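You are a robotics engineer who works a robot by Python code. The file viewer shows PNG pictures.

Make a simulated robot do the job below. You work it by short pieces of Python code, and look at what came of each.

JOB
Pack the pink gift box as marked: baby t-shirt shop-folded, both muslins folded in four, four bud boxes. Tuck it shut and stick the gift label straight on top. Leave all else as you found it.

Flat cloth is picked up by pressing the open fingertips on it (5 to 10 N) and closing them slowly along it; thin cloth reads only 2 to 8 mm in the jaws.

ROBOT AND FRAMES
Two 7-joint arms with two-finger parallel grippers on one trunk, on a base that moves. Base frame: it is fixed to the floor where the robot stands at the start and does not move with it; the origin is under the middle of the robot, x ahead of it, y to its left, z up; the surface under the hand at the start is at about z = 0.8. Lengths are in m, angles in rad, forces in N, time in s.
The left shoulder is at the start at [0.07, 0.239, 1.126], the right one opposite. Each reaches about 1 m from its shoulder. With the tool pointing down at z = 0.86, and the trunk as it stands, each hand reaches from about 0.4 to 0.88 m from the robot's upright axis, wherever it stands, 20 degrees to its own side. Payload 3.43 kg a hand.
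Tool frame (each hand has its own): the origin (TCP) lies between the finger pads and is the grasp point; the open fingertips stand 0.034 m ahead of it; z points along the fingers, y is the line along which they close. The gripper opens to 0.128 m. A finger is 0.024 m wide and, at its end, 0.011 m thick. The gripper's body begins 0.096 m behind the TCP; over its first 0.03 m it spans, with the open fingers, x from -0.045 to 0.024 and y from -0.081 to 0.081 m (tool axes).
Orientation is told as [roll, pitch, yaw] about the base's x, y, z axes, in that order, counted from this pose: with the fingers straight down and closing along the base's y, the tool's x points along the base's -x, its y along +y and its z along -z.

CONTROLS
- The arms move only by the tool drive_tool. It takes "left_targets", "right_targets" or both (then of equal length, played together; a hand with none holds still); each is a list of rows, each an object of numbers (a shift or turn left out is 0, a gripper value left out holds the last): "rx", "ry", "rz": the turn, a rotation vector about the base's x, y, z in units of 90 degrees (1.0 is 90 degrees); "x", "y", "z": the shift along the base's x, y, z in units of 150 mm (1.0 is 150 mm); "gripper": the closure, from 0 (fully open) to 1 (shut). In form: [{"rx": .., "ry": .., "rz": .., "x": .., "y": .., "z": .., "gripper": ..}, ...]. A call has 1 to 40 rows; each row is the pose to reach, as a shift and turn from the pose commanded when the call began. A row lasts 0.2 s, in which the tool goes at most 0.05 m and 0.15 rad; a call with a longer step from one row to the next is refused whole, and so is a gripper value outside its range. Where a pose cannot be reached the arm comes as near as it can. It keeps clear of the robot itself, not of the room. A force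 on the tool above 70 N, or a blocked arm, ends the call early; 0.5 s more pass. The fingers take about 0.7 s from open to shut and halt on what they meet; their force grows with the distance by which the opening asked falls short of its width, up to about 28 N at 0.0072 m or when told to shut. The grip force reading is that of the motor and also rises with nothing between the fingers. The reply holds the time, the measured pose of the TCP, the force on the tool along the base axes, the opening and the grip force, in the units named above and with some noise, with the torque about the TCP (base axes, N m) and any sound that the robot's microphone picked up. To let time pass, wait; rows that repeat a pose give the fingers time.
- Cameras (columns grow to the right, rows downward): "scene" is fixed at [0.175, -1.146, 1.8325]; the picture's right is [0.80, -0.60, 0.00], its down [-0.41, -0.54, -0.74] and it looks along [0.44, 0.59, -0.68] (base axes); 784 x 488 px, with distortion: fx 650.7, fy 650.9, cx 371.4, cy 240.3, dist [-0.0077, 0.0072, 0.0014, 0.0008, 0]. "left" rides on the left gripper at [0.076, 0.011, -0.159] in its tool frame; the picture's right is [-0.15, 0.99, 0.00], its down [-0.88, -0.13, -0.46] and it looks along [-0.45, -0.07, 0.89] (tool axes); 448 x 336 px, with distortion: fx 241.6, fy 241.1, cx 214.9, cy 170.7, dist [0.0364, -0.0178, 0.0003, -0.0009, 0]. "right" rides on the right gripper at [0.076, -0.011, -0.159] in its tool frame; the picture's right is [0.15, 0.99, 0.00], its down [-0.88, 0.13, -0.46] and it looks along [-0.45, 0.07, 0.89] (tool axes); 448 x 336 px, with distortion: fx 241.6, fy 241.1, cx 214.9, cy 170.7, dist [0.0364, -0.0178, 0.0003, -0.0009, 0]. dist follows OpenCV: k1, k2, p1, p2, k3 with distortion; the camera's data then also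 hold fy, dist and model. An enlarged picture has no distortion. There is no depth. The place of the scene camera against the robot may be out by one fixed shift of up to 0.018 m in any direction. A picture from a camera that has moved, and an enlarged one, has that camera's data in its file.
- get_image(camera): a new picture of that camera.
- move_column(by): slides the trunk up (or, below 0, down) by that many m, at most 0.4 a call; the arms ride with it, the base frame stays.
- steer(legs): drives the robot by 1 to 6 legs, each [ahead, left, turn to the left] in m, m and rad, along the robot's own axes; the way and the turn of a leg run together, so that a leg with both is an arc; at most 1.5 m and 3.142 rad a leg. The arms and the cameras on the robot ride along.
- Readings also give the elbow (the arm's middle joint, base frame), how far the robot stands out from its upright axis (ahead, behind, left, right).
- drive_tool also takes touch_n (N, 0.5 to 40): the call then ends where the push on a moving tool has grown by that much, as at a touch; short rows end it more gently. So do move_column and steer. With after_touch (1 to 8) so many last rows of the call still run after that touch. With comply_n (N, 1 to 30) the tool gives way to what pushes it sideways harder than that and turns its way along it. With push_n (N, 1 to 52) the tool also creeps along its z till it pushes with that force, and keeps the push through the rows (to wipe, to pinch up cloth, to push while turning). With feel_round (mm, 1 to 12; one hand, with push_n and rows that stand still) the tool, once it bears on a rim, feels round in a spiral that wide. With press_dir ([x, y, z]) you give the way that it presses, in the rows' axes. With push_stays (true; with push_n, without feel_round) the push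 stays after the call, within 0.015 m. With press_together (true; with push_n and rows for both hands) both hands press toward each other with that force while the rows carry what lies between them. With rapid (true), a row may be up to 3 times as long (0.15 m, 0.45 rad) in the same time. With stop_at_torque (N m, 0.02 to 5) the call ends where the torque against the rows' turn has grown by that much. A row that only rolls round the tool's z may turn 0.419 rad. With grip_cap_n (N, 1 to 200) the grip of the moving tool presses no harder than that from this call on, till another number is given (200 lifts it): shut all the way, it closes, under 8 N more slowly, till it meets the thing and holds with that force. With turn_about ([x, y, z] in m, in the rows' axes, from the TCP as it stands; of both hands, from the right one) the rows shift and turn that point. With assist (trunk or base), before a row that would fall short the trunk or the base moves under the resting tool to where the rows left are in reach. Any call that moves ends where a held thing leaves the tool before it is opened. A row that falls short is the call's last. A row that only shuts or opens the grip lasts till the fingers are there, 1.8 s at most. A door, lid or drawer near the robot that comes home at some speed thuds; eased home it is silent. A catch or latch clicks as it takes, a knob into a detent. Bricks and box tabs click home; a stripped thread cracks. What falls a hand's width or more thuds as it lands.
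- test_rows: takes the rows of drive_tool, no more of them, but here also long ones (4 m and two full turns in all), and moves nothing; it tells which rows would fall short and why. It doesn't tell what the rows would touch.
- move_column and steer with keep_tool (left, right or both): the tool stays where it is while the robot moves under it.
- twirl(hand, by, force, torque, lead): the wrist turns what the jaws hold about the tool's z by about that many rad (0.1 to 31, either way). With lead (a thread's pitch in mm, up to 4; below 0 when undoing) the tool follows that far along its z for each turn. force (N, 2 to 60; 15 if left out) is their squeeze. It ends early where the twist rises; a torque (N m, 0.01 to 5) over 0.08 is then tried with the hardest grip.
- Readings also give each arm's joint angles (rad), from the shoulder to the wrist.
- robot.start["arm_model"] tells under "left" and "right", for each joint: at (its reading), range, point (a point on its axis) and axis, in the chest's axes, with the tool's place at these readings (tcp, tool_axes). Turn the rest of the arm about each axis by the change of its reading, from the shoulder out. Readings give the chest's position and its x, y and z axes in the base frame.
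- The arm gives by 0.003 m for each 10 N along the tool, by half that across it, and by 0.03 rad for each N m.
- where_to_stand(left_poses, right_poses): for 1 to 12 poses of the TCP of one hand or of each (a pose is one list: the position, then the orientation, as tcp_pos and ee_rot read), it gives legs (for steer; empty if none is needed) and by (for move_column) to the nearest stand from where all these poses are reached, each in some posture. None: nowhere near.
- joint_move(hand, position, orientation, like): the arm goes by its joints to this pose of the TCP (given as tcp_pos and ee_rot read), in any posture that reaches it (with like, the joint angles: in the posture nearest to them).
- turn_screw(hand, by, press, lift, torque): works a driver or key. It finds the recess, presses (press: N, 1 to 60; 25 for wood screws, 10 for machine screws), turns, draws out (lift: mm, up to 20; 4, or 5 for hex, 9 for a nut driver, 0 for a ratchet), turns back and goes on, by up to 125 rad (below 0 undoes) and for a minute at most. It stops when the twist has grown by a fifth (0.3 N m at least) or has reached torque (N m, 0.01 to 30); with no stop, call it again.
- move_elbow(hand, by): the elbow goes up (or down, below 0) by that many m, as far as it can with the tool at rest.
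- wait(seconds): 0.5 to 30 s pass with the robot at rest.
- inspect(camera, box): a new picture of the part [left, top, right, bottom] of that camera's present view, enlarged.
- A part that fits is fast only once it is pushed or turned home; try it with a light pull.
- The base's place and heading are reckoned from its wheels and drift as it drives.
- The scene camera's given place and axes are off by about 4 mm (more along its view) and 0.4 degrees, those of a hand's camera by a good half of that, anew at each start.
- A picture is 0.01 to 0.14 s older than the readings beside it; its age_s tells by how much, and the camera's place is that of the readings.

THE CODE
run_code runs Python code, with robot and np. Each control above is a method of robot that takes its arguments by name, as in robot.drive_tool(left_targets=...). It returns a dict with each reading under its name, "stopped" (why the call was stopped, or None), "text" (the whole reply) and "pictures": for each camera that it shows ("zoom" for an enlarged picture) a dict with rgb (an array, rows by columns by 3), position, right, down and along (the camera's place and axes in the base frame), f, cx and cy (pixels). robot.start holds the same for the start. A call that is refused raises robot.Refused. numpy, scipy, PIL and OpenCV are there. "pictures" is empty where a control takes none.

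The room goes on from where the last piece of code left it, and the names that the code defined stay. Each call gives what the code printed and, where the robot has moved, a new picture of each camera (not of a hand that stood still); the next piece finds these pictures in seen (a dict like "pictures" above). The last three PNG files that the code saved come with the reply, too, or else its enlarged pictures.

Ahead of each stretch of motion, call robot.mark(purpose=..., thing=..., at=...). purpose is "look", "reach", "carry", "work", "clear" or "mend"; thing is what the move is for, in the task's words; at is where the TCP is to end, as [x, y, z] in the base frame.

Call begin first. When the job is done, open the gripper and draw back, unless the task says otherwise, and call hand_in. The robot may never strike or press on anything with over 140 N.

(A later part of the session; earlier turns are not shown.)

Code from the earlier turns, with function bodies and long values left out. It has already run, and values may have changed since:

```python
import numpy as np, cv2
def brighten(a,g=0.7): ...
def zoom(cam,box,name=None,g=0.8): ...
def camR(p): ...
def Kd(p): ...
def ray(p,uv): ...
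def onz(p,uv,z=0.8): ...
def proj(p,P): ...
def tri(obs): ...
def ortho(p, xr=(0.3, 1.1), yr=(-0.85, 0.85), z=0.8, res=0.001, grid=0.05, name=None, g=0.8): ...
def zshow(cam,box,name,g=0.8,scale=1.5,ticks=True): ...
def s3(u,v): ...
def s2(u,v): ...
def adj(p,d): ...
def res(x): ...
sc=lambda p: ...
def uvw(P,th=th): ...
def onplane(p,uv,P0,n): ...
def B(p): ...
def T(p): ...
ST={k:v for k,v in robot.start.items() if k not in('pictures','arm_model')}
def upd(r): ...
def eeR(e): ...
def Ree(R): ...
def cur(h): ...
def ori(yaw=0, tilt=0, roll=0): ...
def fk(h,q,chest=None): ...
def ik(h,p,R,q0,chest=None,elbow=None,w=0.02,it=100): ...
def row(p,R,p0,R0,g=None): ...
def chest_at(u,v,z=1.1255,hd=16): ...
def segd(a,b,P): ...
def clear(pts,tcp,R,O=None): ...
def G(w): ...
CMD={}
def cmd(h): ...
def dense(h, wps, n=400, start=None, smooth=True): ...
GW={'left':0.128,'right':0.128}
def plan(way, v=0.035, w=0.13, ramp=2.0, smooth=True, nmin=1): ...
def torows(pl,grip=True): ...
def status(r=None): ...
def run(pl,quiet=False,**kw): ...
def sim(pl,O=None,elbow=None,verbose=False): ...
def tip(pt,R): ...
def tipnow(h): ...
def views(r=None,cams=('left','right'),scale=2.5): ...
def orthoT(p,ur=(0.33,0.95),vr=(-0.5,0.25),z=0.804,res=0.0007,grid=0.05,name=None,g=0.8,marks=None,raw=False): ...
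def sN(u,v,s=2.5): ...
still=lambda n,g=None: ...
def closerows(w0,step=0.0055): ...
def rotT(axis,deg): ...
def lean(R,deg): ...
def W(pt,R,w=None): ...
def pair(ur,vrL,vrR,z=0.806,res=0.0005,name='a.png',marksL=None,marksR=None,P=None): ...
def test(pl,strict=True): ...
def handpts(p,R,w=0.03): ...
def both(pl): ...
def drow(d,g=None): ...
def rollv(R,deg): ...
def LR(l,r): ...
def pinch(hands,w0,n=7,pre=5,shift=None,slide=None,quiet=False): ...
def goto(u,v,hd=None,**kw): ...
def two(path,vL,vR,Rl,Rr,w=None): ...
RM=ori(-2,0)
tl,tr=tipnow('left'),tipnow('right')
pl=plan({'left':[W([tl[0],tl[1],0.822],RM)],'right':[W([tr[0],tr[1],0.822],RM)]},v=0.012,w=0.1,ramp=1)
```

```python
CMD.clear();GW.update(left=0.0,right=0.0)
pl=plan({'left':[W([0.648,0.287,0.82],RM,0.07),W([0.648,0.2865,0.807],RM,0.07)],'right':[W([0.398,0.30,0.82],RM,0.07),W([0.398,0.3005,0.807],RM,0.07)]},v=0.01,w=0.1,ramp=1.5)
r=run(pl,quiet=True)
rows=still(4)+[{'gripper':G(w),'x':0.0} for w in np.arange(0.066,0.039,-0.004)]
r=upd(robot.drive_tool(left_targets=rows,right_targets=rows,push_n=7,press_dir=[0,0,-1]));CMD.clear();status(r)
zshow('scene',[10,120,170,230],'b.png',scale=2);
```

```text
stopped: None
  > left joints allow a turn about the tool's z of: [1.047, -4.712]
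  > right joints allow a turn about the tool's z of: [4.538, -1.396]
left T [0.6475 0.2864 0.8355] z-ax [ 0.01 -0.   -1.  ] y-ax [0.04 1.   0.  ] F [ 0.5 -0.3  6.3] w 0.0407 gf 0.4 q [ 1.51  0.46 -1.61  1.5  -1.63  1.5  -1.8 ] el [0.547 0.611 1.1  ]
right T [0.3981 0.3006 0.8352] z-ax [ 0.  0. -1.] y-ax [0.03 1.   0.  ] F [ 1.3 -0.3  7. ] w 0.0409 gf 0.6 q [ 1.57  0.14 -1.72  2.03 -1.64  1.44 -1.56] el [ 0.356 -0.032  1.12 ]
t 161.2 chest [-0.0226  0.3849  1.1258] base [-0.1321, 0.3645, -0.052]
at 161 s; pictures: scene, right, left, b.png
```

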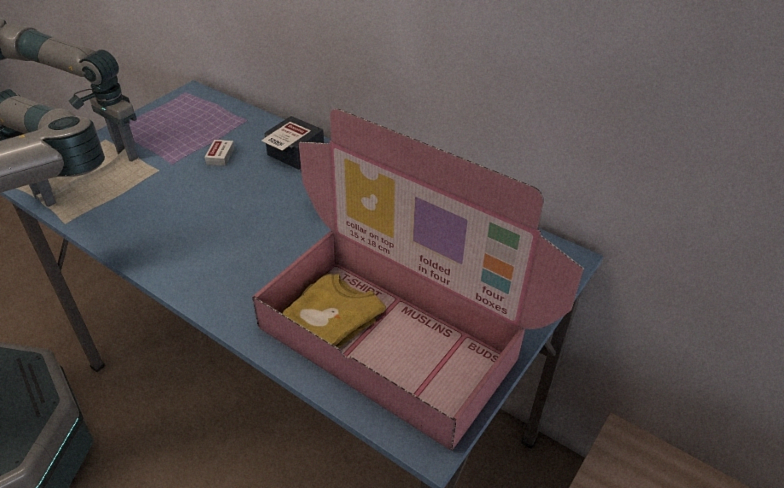

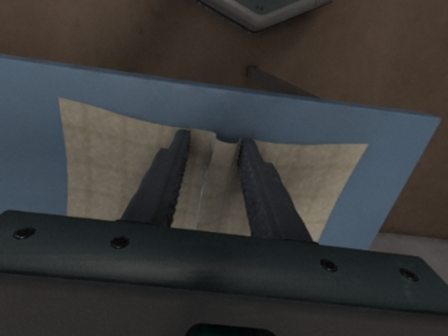

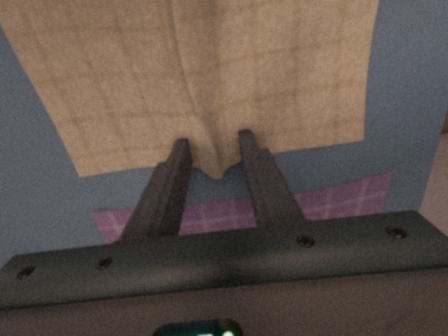

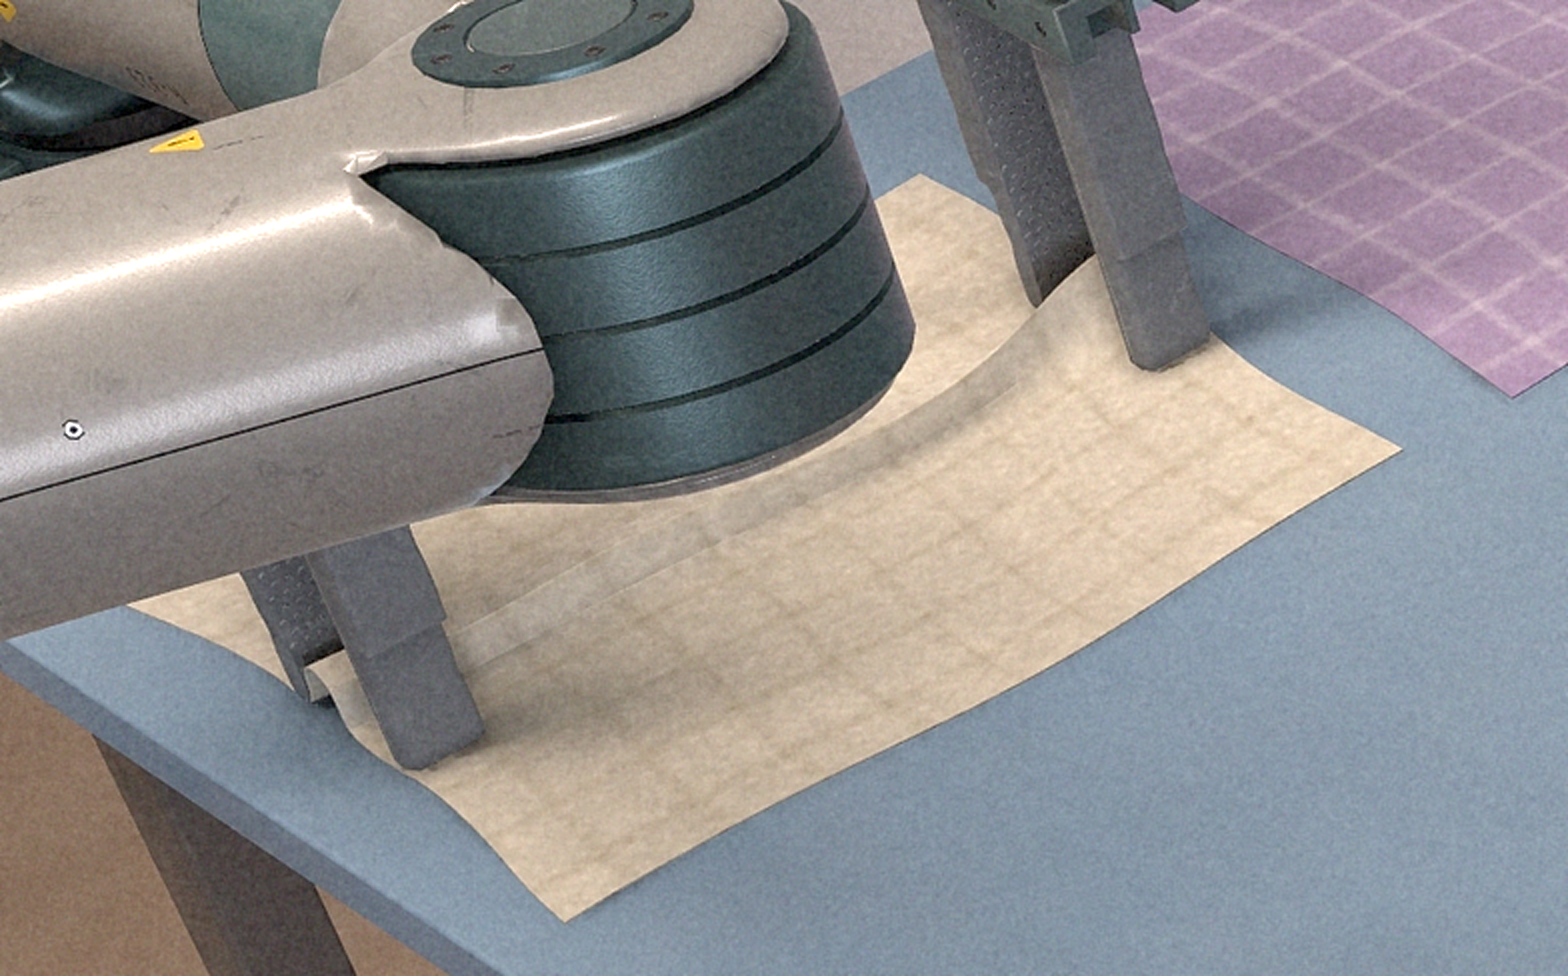

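```python
rows=[{'gripper':G(w),'x':0.0} for w in [0.035,0.03,0.025,0.02,0.015,0.009,0,0,0]]
r=upd(robot.drive_tool(left_targets=rows,right_targets=rows,push_n=7,press_dir=[0,0,-1]));CMD.clear();GW.update(left=0,right=0);status(r)
assert ST['left_grip_width']>0.0005 and ST['right_grip_width']>0.0005
tl,tr=tipnow('left'),tipnow('right')
robot.mark(purpose='work',thing='cream muslin (fold in half)',at=list(B([0.65,0.12,0.845])))
pl=plan({'left':[W([tl[0],0.292,0.945],RM)],'right':[W([tr[0],0.296,0.945],RM)]},v=0.022,w=0.1,ramp=3)
r=run(pl)
Zs=zshow('scene',[0,40,230,250],'a.png',scale=1.8)
```

```text
stopped: None
  > left joints allow a turn about the tool's z of: [1.047, -4.712]
  > right joints allow a turn about the tool's z of: [4.538, -1.396]
left T [0.6475 0.2861 0.8355] z-ax [ 0. -0. -1.] y-ax [ 0.04  1.   -0.  ] F [ 0.8 -0.5  7. ] w 0.0023 gf 27.8 q [ 1.51  0.46 -1.61  1.5  -1.63  1.5  -1.8 ] el [0.547 0.611 1.099]
right T [0.3982 0.3006 0.8352] z-ax [ 0.  0. -1.] y-ax [0.04 1.   0.  ] F [ 2.  -1.2  7.9] w 0.0023 gf 22.9 q [ 1.57  0.14 -1.72  2.03 -1.64  1.44 -1.55] el [ 0.356 -0.032  1.12 ]
t 164.4 chest [-0.0226  0.3848  1.1258] base [-0.1321, 0.3645, -0.052]
stopped: None
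  > left joints allow a turn about the tool's z of: [1.047, -4.887]
  > right joints allow a turn about the tool's z of: [5.585, -1.396]
left T [0.6479 0.2923 0.9754] z-ax [-0.    0.01 -1.  ] y-ax [0.04 1.   0.  ] F [-0.2 -0.5 -0.7] w 0.0023 gf 27.8 q [ 1.69  0.47 -1.52  1.49 -1.48  1.69 -1.81] el [0.544 0.613 1.174]
right T [0.3979 0.2962 0.9767] z-ax [ 0. -0. -1.] y-ax [ 0.03  1.   -0.  ] F [0.5 0.3 0.3] w 0.0023 gf 23.3 q [ 1.77  0.16 -1.52  2.02 -1.37  1.57 -1.58] el [ 0.344 -0.036  1.211]
t 166.8 chest [-0.0216  0.3848  1.1257] base [-0.1321, 0.3645, -0.052]
at 167 s; pictures: scene, right, left, a.png
```

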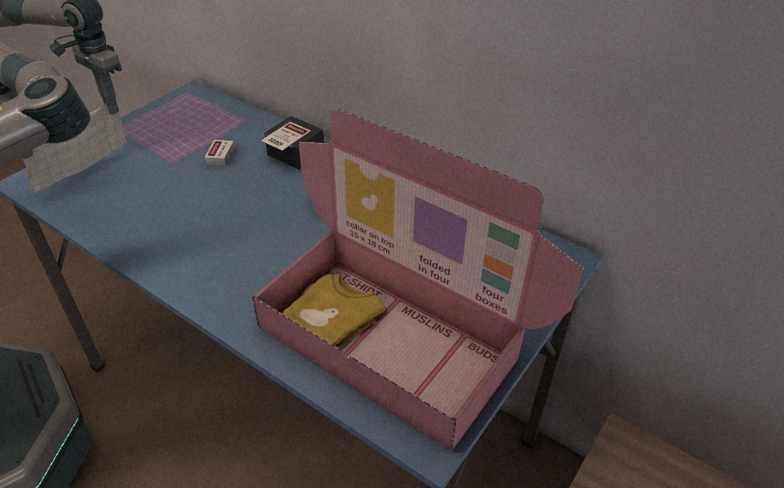

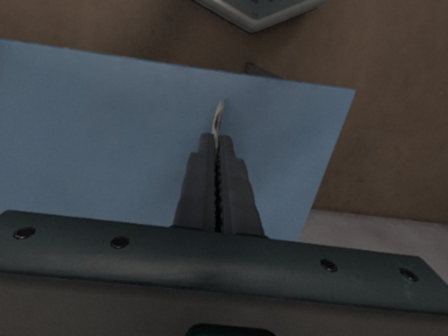

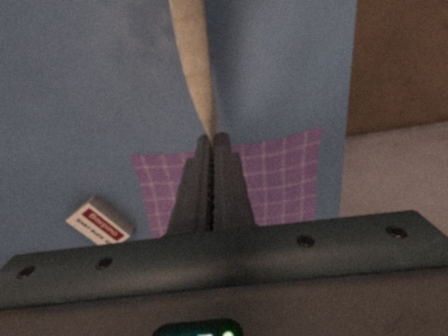

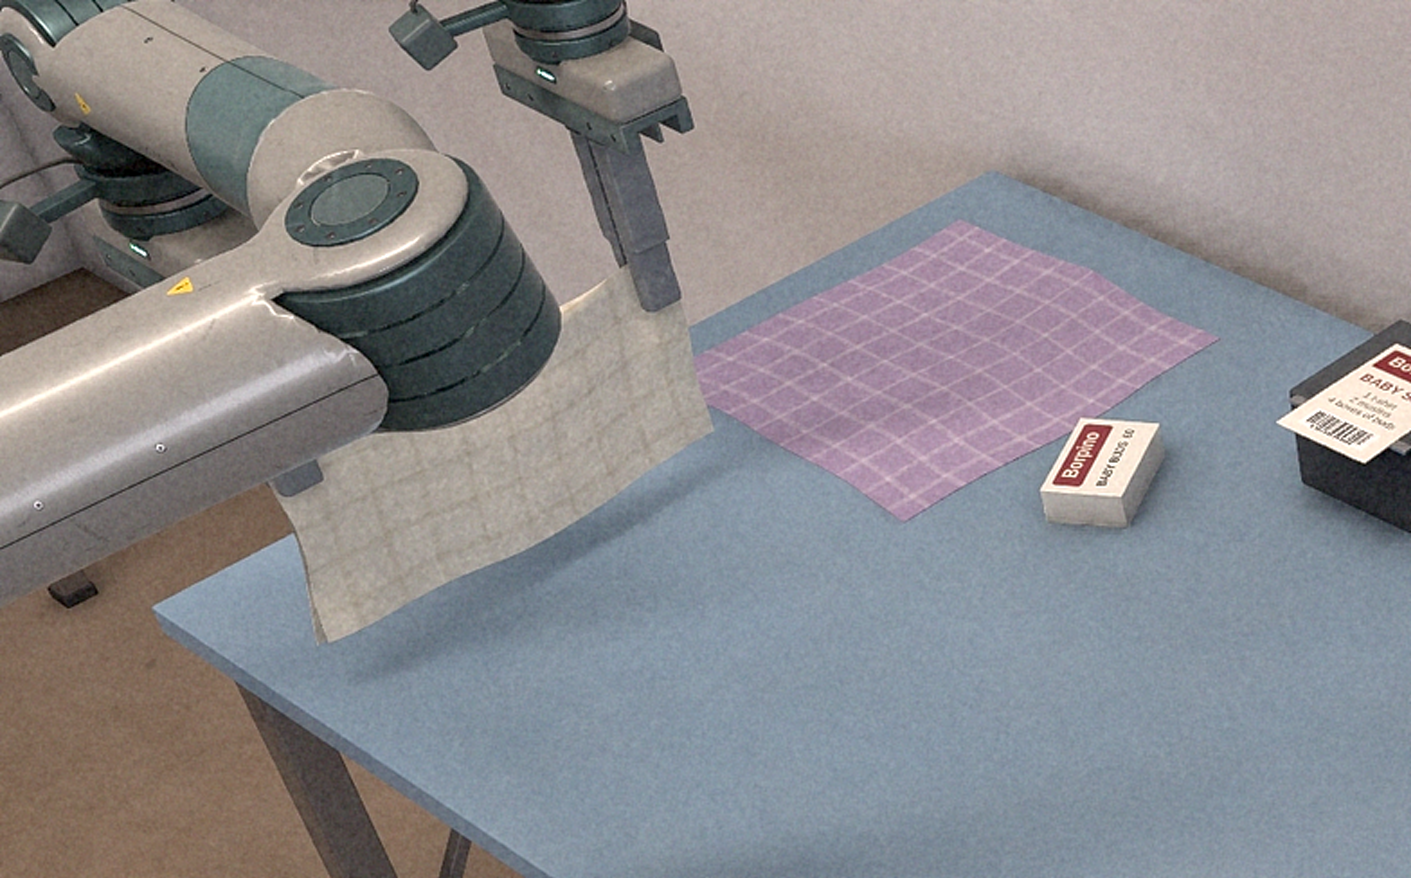

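```python
def twoV(path,uL,uR,dv=0.004):
    return {'left':[W([uL,p[0]-dv/2,p[1]],rollv(RM,p[2]),p[3] if len(p)>3 else None) for p in path],'right':[W([uR,p[0]+dv/2,p[1]],rollv(RM,p[2]),p[3] if len(p)>3 else None) for p in path]}
pA=[(0.275,0.928,-5),(0.285,0.912,-10),(0.325,0.893,-20),(0.385,0.83,-36),(0.412,0.811,-42)]
pB=[(0.345,0.935,5),(0.345,0.914,10),(0.305,0.893,20),(0.245,0.83,33),(0.215,0.811,38)]
for p in (pA,pB):
    pl=plan(twoV(p,0.648,0.398),v=0.018,w=0.08,ramp=3);test(pl,False);both(pl)
```

```text
16 rows; right hand would fall short: row 13, 14, 15, 16 (row 13: joint 2, 6 at its end (1 is at the shoulder); short by 0.019 m and 0.052 rad; no clear posture reaches the last pose from here; it does with the base 0.0 m ahead and 0.1 to the left; it does with the tool turned by [0.297, 0.367, -0.244] rad about the base axes; with assist the robot looks for a place from which the rows are in reach)
left err 0.0001 {'upper': 0.925, 'fore': 0.626, 'hand': 0.618} q [ 1.15  1.07 -1.29  1.77 -1.32  0.92 -2.34] el [0.4429 0.8584 1.0372]
right err 0.107 {'upper': 0.38, 'fore': 0.4, 'hand': 0.659} q [ 1.53 -0.38 -1.86  1.38 -1.53  1.99 -1.49] el [0.3874 0.1889 1.1011]
hand-hand 0.107 arm-hand 0.041
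18 rows; every row is in reach
left err 0.0001 {'upper': 0.644, 'fore': 0.379, 'hand': 0.379} q [ 1.48 -0.31 -1.9   0.35 -1.69  1.94 -2.22] el [0.4395 0.3076 1.0779]
right err 0.0001 {'upper': 0.344, 'fore': 0.364, 'hand': 0.439} q [ 1.24  0.72 -1.43  2.06 -1.43  1.07 -2.22] el [ 0.1858 -0.2124  1.0186]
hand-hand 0.107 arm-hand 0.049
at 168 s; pictures: scene
```

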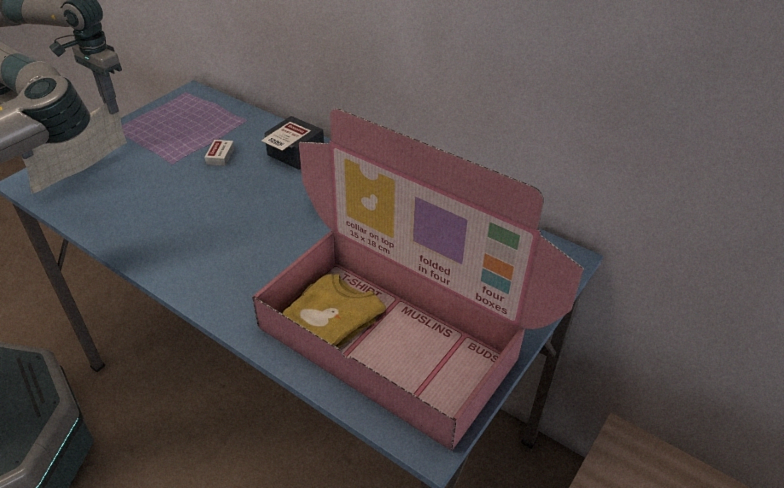

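```python
pB=[(0.365,0.938,4),(0.372,0.916,10),(0.335,0.895,20),(0.275,0.832,33),(0.245,0.811,38)]
pl=plan(twoV(pB,0.648,0.398),v=0.018,w=0.08,ramp=3);test(pl)
r=run(pl,quiet=True)
robot.mark(purpose='clear',thing='cream muslin (folded in half)',at=list(B([0.6,0.24,0.93])))
GW.update(left=0.002,right=0.002)
pC=[(0.240,0.817,37,0.018),(0.218,0.826,30,0.026),(0.21,0.86,20,0.04),(0.24,0.93,5,0.07)]
pl=plan(twoV(pC,0.645,0.398),v=0.02,w=0.09,ramp=2);test(pl)
r=run(pl)
Zs=zshow('scene',[0,110,190,250],'b.png',scale=1.8)
P=pair((0.33,0.72),(0.12,0.47),(0.12,0.47),res=0.0005,z=0.803)
```

```text
19 rows; every row is in reach
10 rows; every row is in reach
stopped: None
  > left joints allow a turn about the tool's z of: [1.047, -5.061]
  > right joints allow a turn about the tool's z of: [5.585, -1.222]
left T [0.6451 0.235  0.9638] z-ax [ 0.    0.09 -1.  ] y-ax [0.04 1.   0.09] F [-0.2 -0.   0.1] w 0.0683 gf 0.0 q [ 1.79  0.28 -1.74  1.33 -1.37  1.61 -1.82] el [0.536 0.537 1.212]
right T [0.3984 0.2388 0.9615] z-ax [-0.    0.08 -1.  ] y-ax [0.04 1.   0.08] F [ 0.9  0.4 -0.2] w 0.0711 gf 0.0 q [ 1.7   0.34 -1.51  2.09 -1.4   1.52 -1.69] el [ 0.311 -0.107  1.185]
t 176.2 chest [-0.0217  0.384   1.1266] base [-0.1321, 0.3645, -0.052]
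at 176 s; pictures: scene, right, left, b.png, a.png
```

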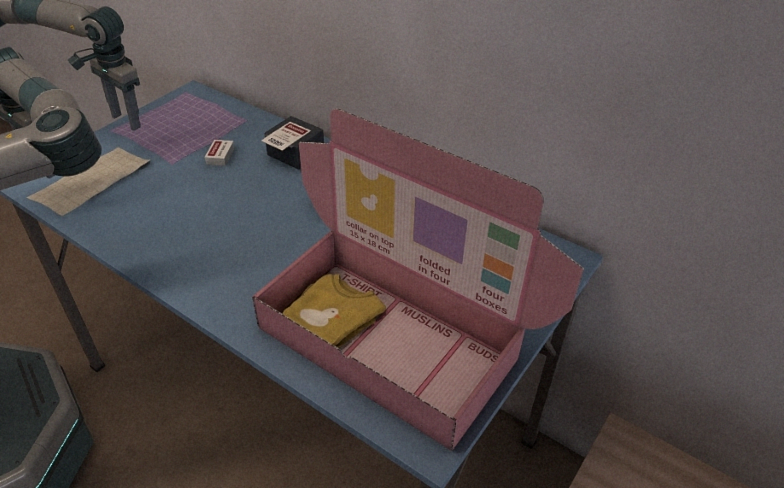

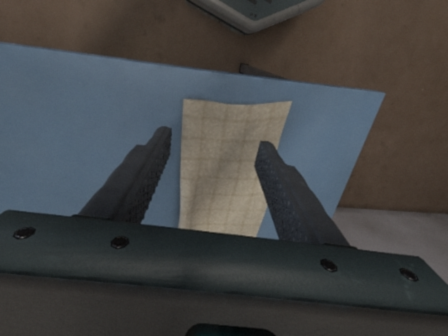

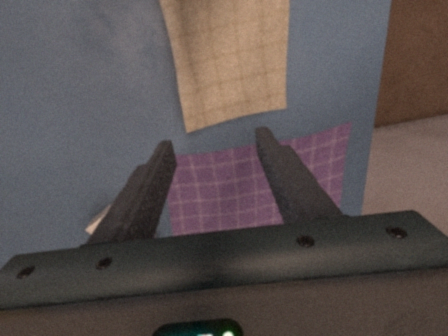

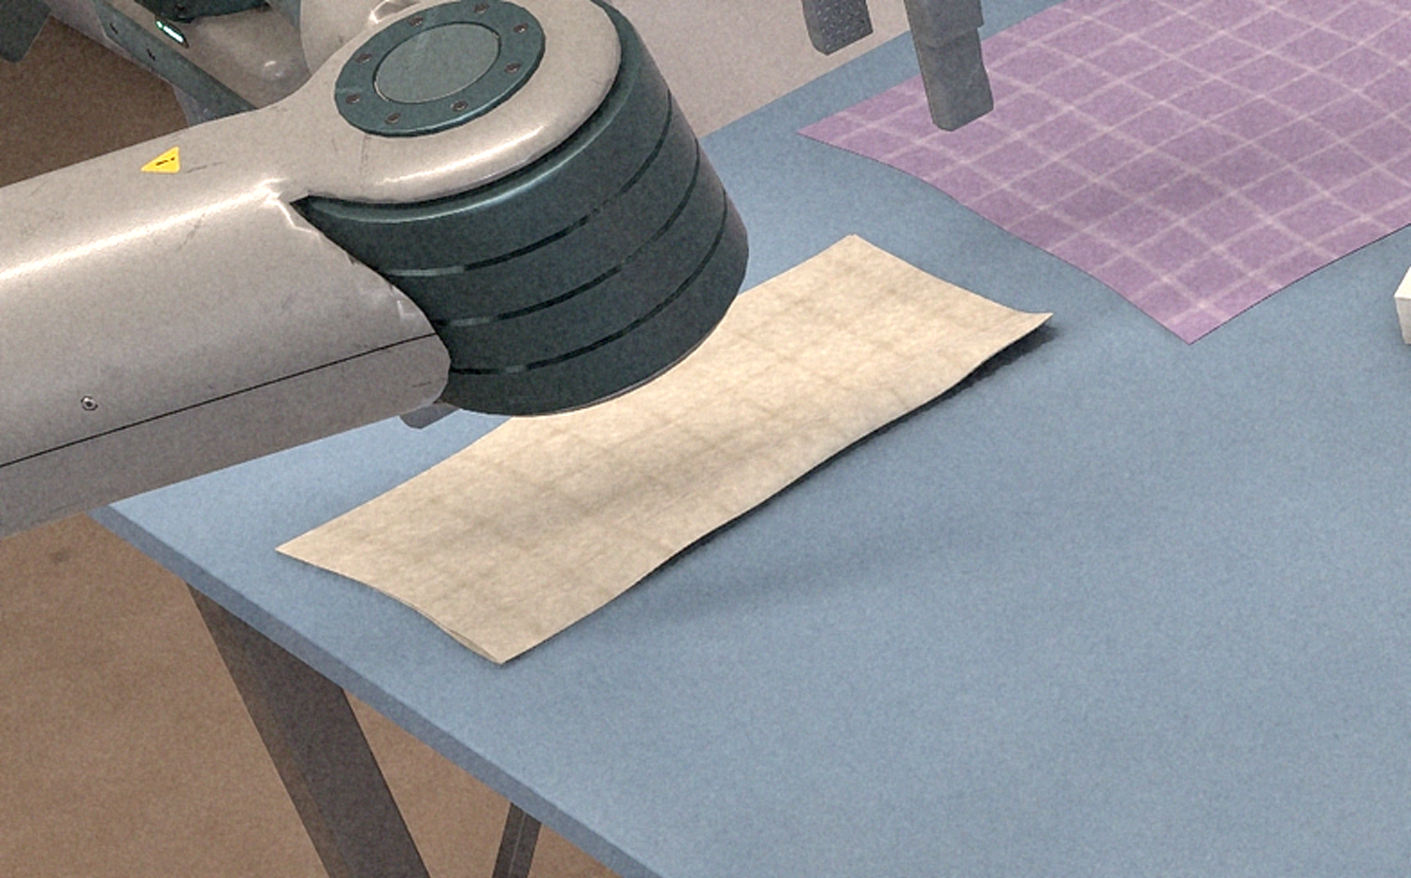

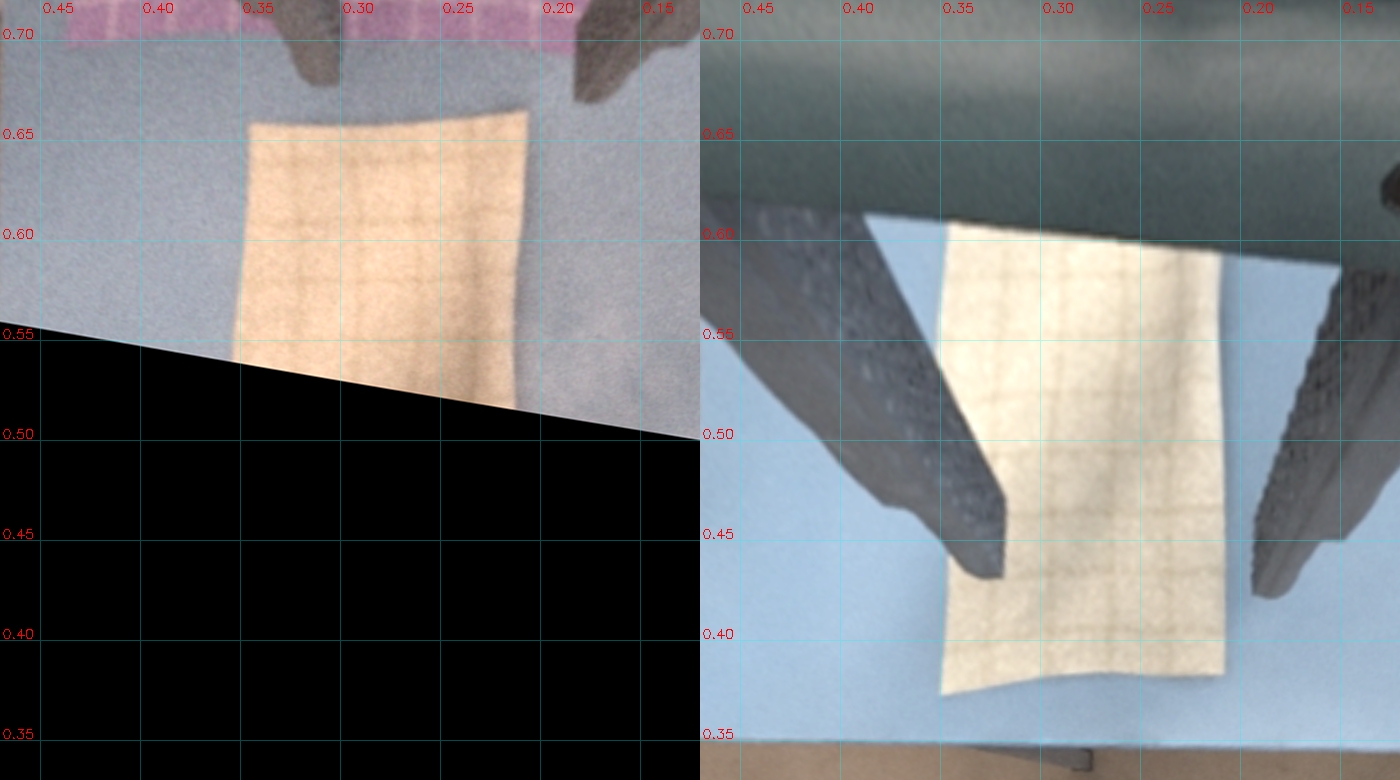

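```python
def widepinch(hands,w0=0.07,n=7,quiet=False):
    ws=list(np.arange(w0-0.004,0.04,-0.004))+[0.035,0.03,0.025,0.02,0.015,0.009,0,0,0]
    rows=still(5)+[{'gripper':G(w),'x':0.0} for w in ws]
    r=upd(robot.drive_tool(**{h+'_targets':rows for h in hands},push_n=n,press_dir=[0,0,-1]))
    for h in hands: CMD.pop(h,None);GW[h]=0
    if not quiet: status(r)
    return r
RQl=ori(90,19);RQr=ori(-90,19)
robot.mark(purpose='reach',thing='cream muslin (middle of the folded strip)',at=list(B(tip([0.519,0.329,0.805],RQl))))
pl=plan({'left':[W([0.60,0.35,0.92],ori(45,10),0.07),W([0.521,0.334,0.86],RQl,0.07),W([0.519,0.329,0.814],RQl,0.07)],
         'right':[W([0.44,0.19,0.92],ori(-45,10),0.07),W([0.519,0.224,0.86],RQr,0.07),W([0.522,0.229,0.816],RQr,0.07)]},v=0.04,w=0.14)
test(pl);both(pl)
r=run(pl,quiet=True)
r=widepinch(['left','right'])
assert ST['left_grip_width']>0.0005 and ST['right_grip_width']>0.0005
tl,tr=tipnow('left'),tipnow('right');print(tl,tr)
robot.mark(purpose='carry',thing='cream muslin (folded in four)',at=list(B([0.49,-0.64,0.85])))
pl=plan({'left':[W([0.52,tl[1],0.88],RQl)],'right':[W([0.52,tr[1],0.88],RQr)]},v=0.02,w=0.1,ramp=2)
r=run(pl)
Zs=zshow('scene',[0,80,200,250],'a.png',scale=1.8);P=views()
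```

```text
15 rows; every row is in reach
left err 0.0001 {'upper': 0.863, 'fore': 0.56, 'hand': 0.559} q [ 1.66  0.78 -1.86  2.12 -1.67  1.02  0.11] el [0.5186 0.7461 1.1463]
right err 0.0001 {'upper': 0.343, 'fore': 0.363, 'hand': 0.479} q [ 1.52  0.38 -1.65  1.68 -1.43  1.2  -0.64] el [ 0.3068 -0.1176  1.1054]
hand-hand 0.028 arm-hand 0.103
stopped: None
  > left joints allow a turn about the tool's z of: [3.142, -2.793]
  > right joints allow a turn about the tool's z of: [4.189, -2.269]
left T [0.5191 0.3399 0.8379] z-ax [ 0.01 -0.33 -0.94] y-ax [-1.   -0.01 -0.  ] F [ 0.9 -0.5  7.5] w 0.0106 gf 25.9 q [ 1.66  0.78 -1.87  2.13 -1.7   1.    0.13] el [0.518 0.746 1.144]
right T [0.5219 0.2187 0.837 ] z-ax [-0.    0.32 -0.95] y-ax [ 1.  0. -0.] F [-0.1  0.3  6.1] w 0.0048 gf 4.2 q [ 1.52  0.37 -1.66  1.69 -1.44  1.2  -0.64] el [ 0.307 -0.117  1.099]
t 189.2 chest [-0.0231  0.3851  1.1244] base [-0.1321, 0.3645, -0.052]
[0.5193 0.3287 0.8058] [0.5218 0.2297 0.8048]
stopped: None
  > left joints allow a turn about the tool's z of: [2.967, -3.142]
  > right joints allow a turn about the tool's z of: [4.363, -2.269]
left T [0.5201 0.3404 0.9085] z-ax [-0.01 -0.32 -0.95] y-ax [-1.  0.  0.] F [ 0.9 -0.7 -1.2] w 0.0103 gf 24.8 q [ 1.77  0.79 -1.81  2.13 -1.53  1.09  0.09] el [0.512 0.751 1.183]
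right T [0.5203 0.2183 0.9088] z-ax [-0.    0.32 -0.95] y-ax [ 1. -0. -0.] F [ 1.4  0.4 -0.5] w 0.0044 gf 2.6 q [ 1.61  0.38 -1.6   1.71 -1.36  1.28 -0.61] el [ 0.305 -0.121  1.14 ]
t 190.8 chest [-0.0218  0.3849  1.1255] base [-0.1321, 0.3645, -0.052]
at 191 s; pictures: scene, right, left, a.png, left.png, right.png
```

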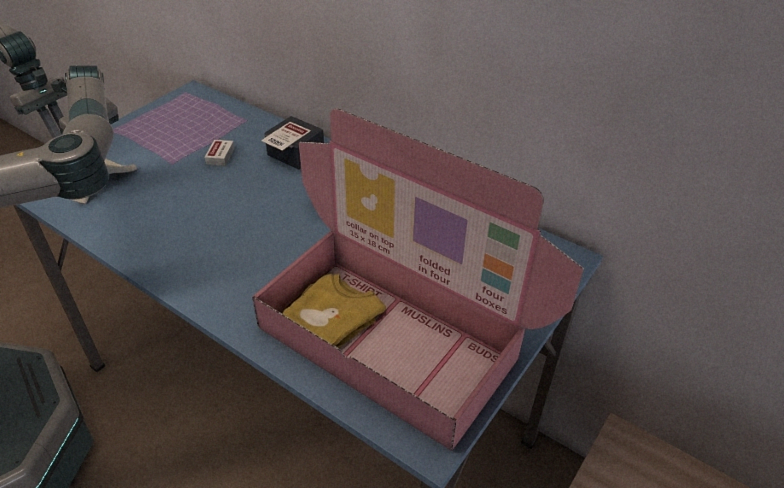

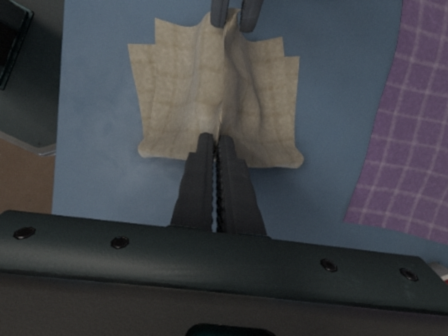

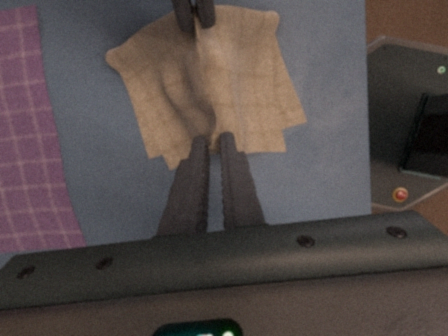

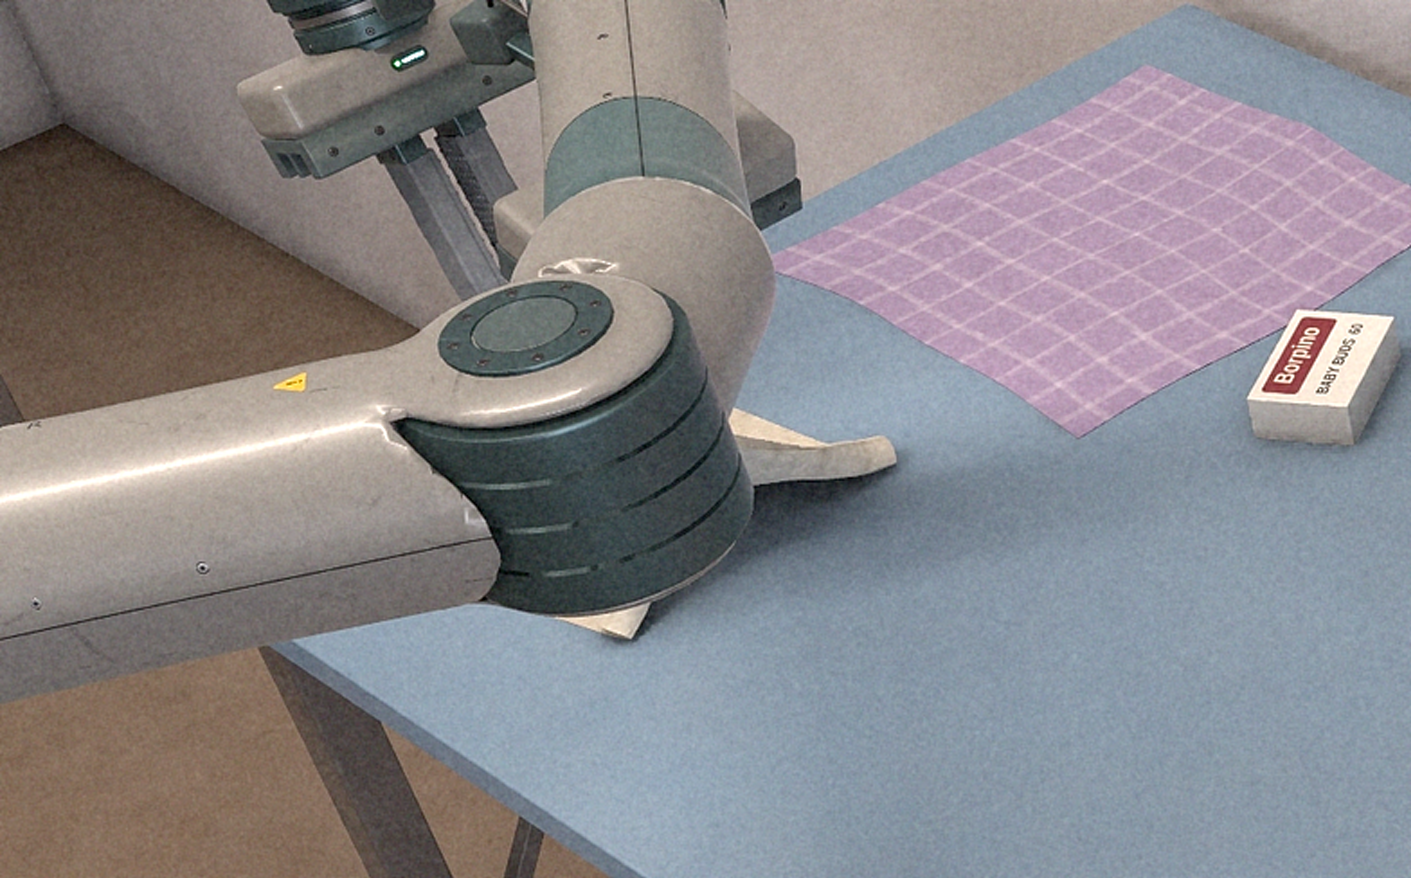

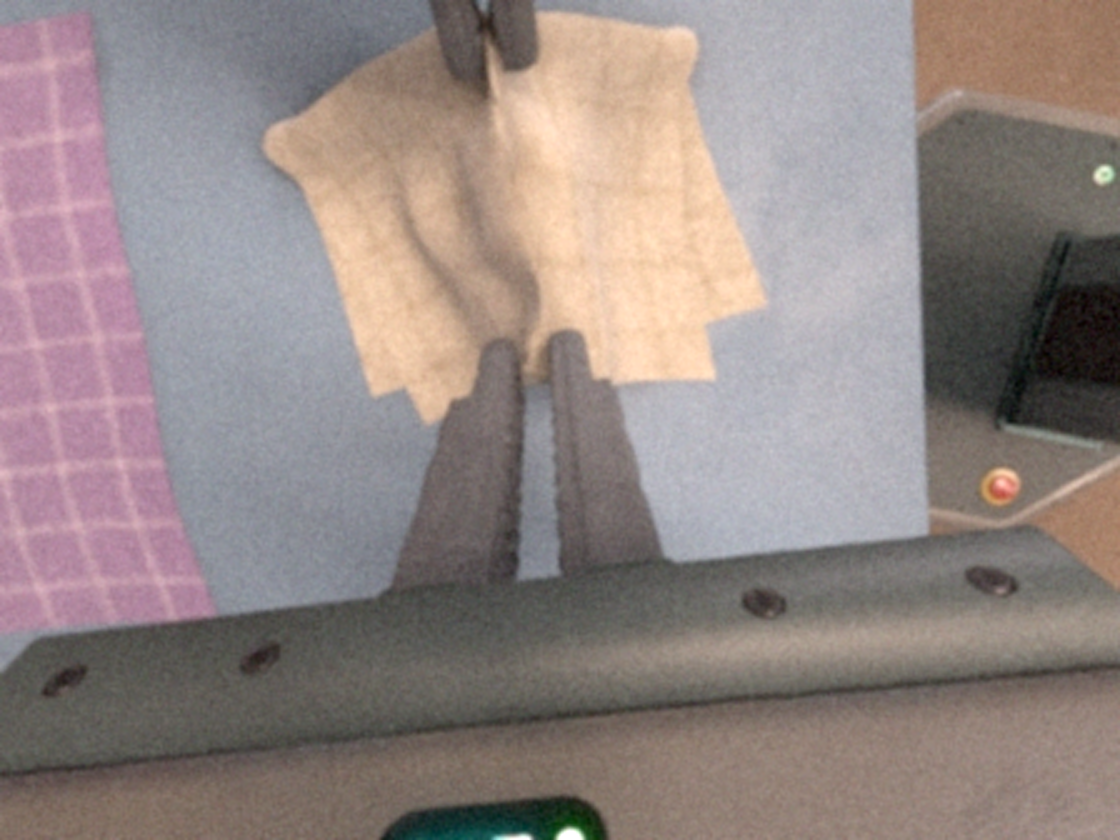

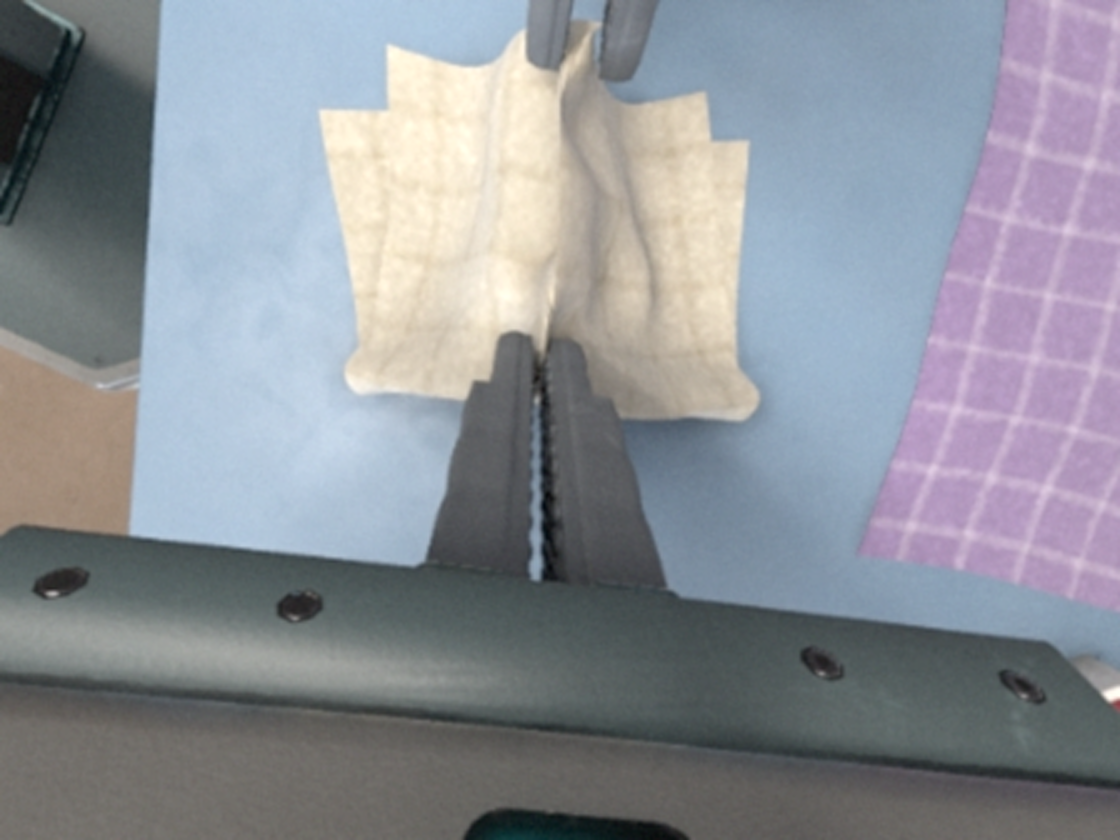

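```python
zshow('right',[110,0,320,130],'a.png',scale=3);zshow('left',[110,60,330,200],'b.png',scale=3);
```

```text
at 191 s; pictures: a.png, b.png
```

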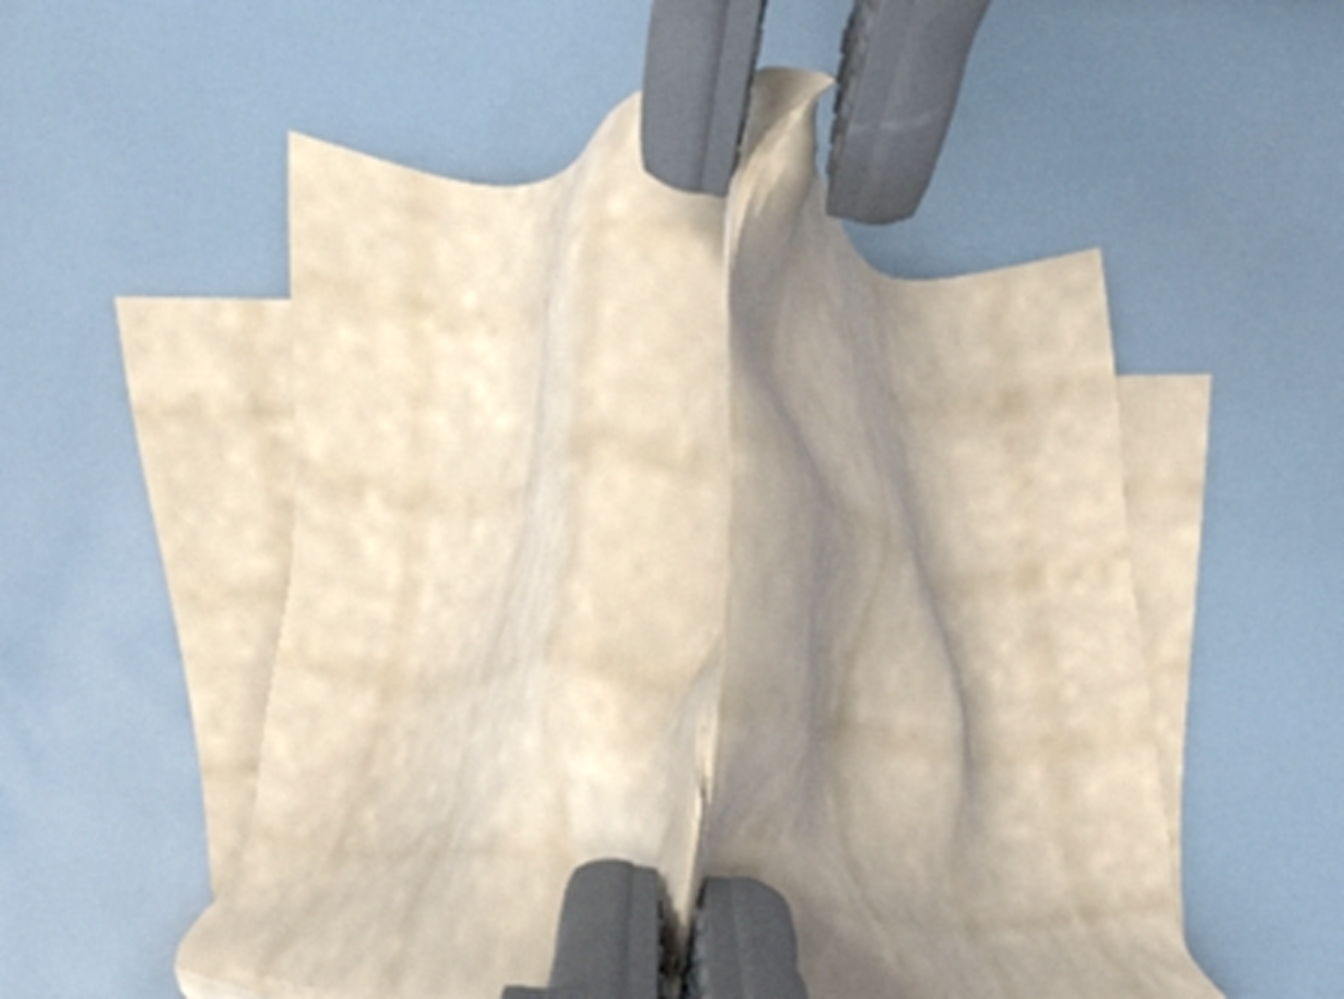

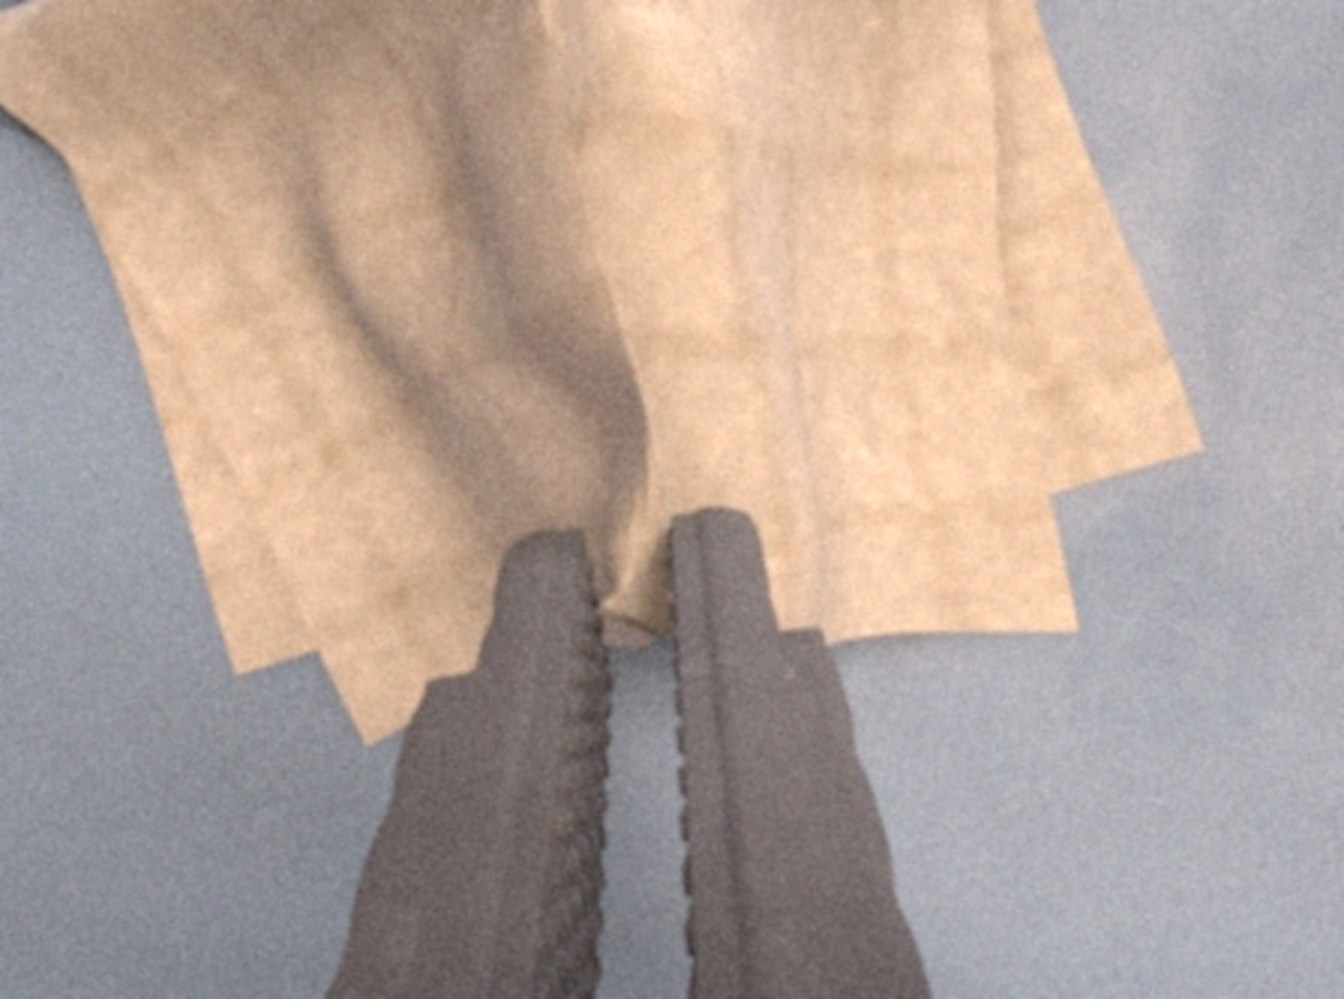

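```python
robot.mark(purpose='mend',thing='cream muslin (set down, only one layer was caught)',at=list(B([0.52,0.34,0.845])))
GW.update(left=0.0,right=0.0)
pl=plan({'left':[W([0.52,tl[1],0.813],RQl)],'right':[W([0.52,tr[1],0.813],RQr)]},v=0.02,w=0.1,ramp=2)
r=run(pl,quiet=True)
GW.update(left=0.01,right=0.004)
pl=plan({'left':[W([0.52,tl[1],0.812],RQl,0.07),W([0.52,tl[1],0.86],RQl,0.07),W([0.59,0.30,0.92],ori(40,6),0.04),W([0.62,0.25,0.92],RM,0.04)],
         'right':[W([0.52,tr[1],0.812],RQr,0.07),W([0.52,tr[1],0.86],RQr,0.07),W([0.44,0.18,0.92],ori(-40,6),0.04),W([0.41,0.23,0.92],RM,0.04)]},v=0.035,w=0.14,ramp=2)
test(pl);both(pl)
r=run(pl)
Zs=zshow('scene',[0,110,190,250],'b.png',scale=1.8)
P=pair((0.33,0.72),(0.12,0.47),(0.12,0.47),res=0.0005,z=0.805)
```

```text
17 rows; every row is in reach
left err 0.0 {'upper': 0.897, 'fore': 0.585, 'hand': 0.582} q [ 1.78  0.38 -1.73  1.49 -1.37  1.5  -1.75] el [0.5406 0.5783 1.206 ]
right err 0.0 {'upper': 0.344, 'fore': 0.364, 'hand': 0.484} q [ 1.71  0.32 -1.55  2.04 -1.42  1.57 -1.72] el [ 0.3169 -0.0951  1.1857]
hand-hand 0.014 arm-hand 0.068
stopped: None
  > left joints allow a turn about the tool's z of: [1.222, -5.061]
  > right joints allow a turn about the tool's z of: [5.411, -1.222]
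left T [0.62   0.2498 0.9545] z-ax [ 0.  0. -1.] y-ax [0.04 1.   0.  ] F [-0.3  0.5 -0.5] w 0.0403 gf 0.1 q [ 1.79  0.39 -1.73  1.51 -1.37  1.51 -1.74] el [0.54  0.581 1.209]
right T [0.4096 0.2291 0.9507] z-ax [-0. -0. -1.] y-ax [ 0.04  1.   -0.  ] F [ 0.7 -0.6 -0.5] w 0.0396 gf 0.1 q [ 1.72  0.32 -1.55  2.05 -1.42  1.57 -1.7 ] el [ 0.317 -0.096  1.186]
t 206.2 chest [-0.0218  0.3843  1.1255] base [-0.1321, 0.3645, -0.052]
at 206 s; pictures: scene, right, left, b.png, a.png
```

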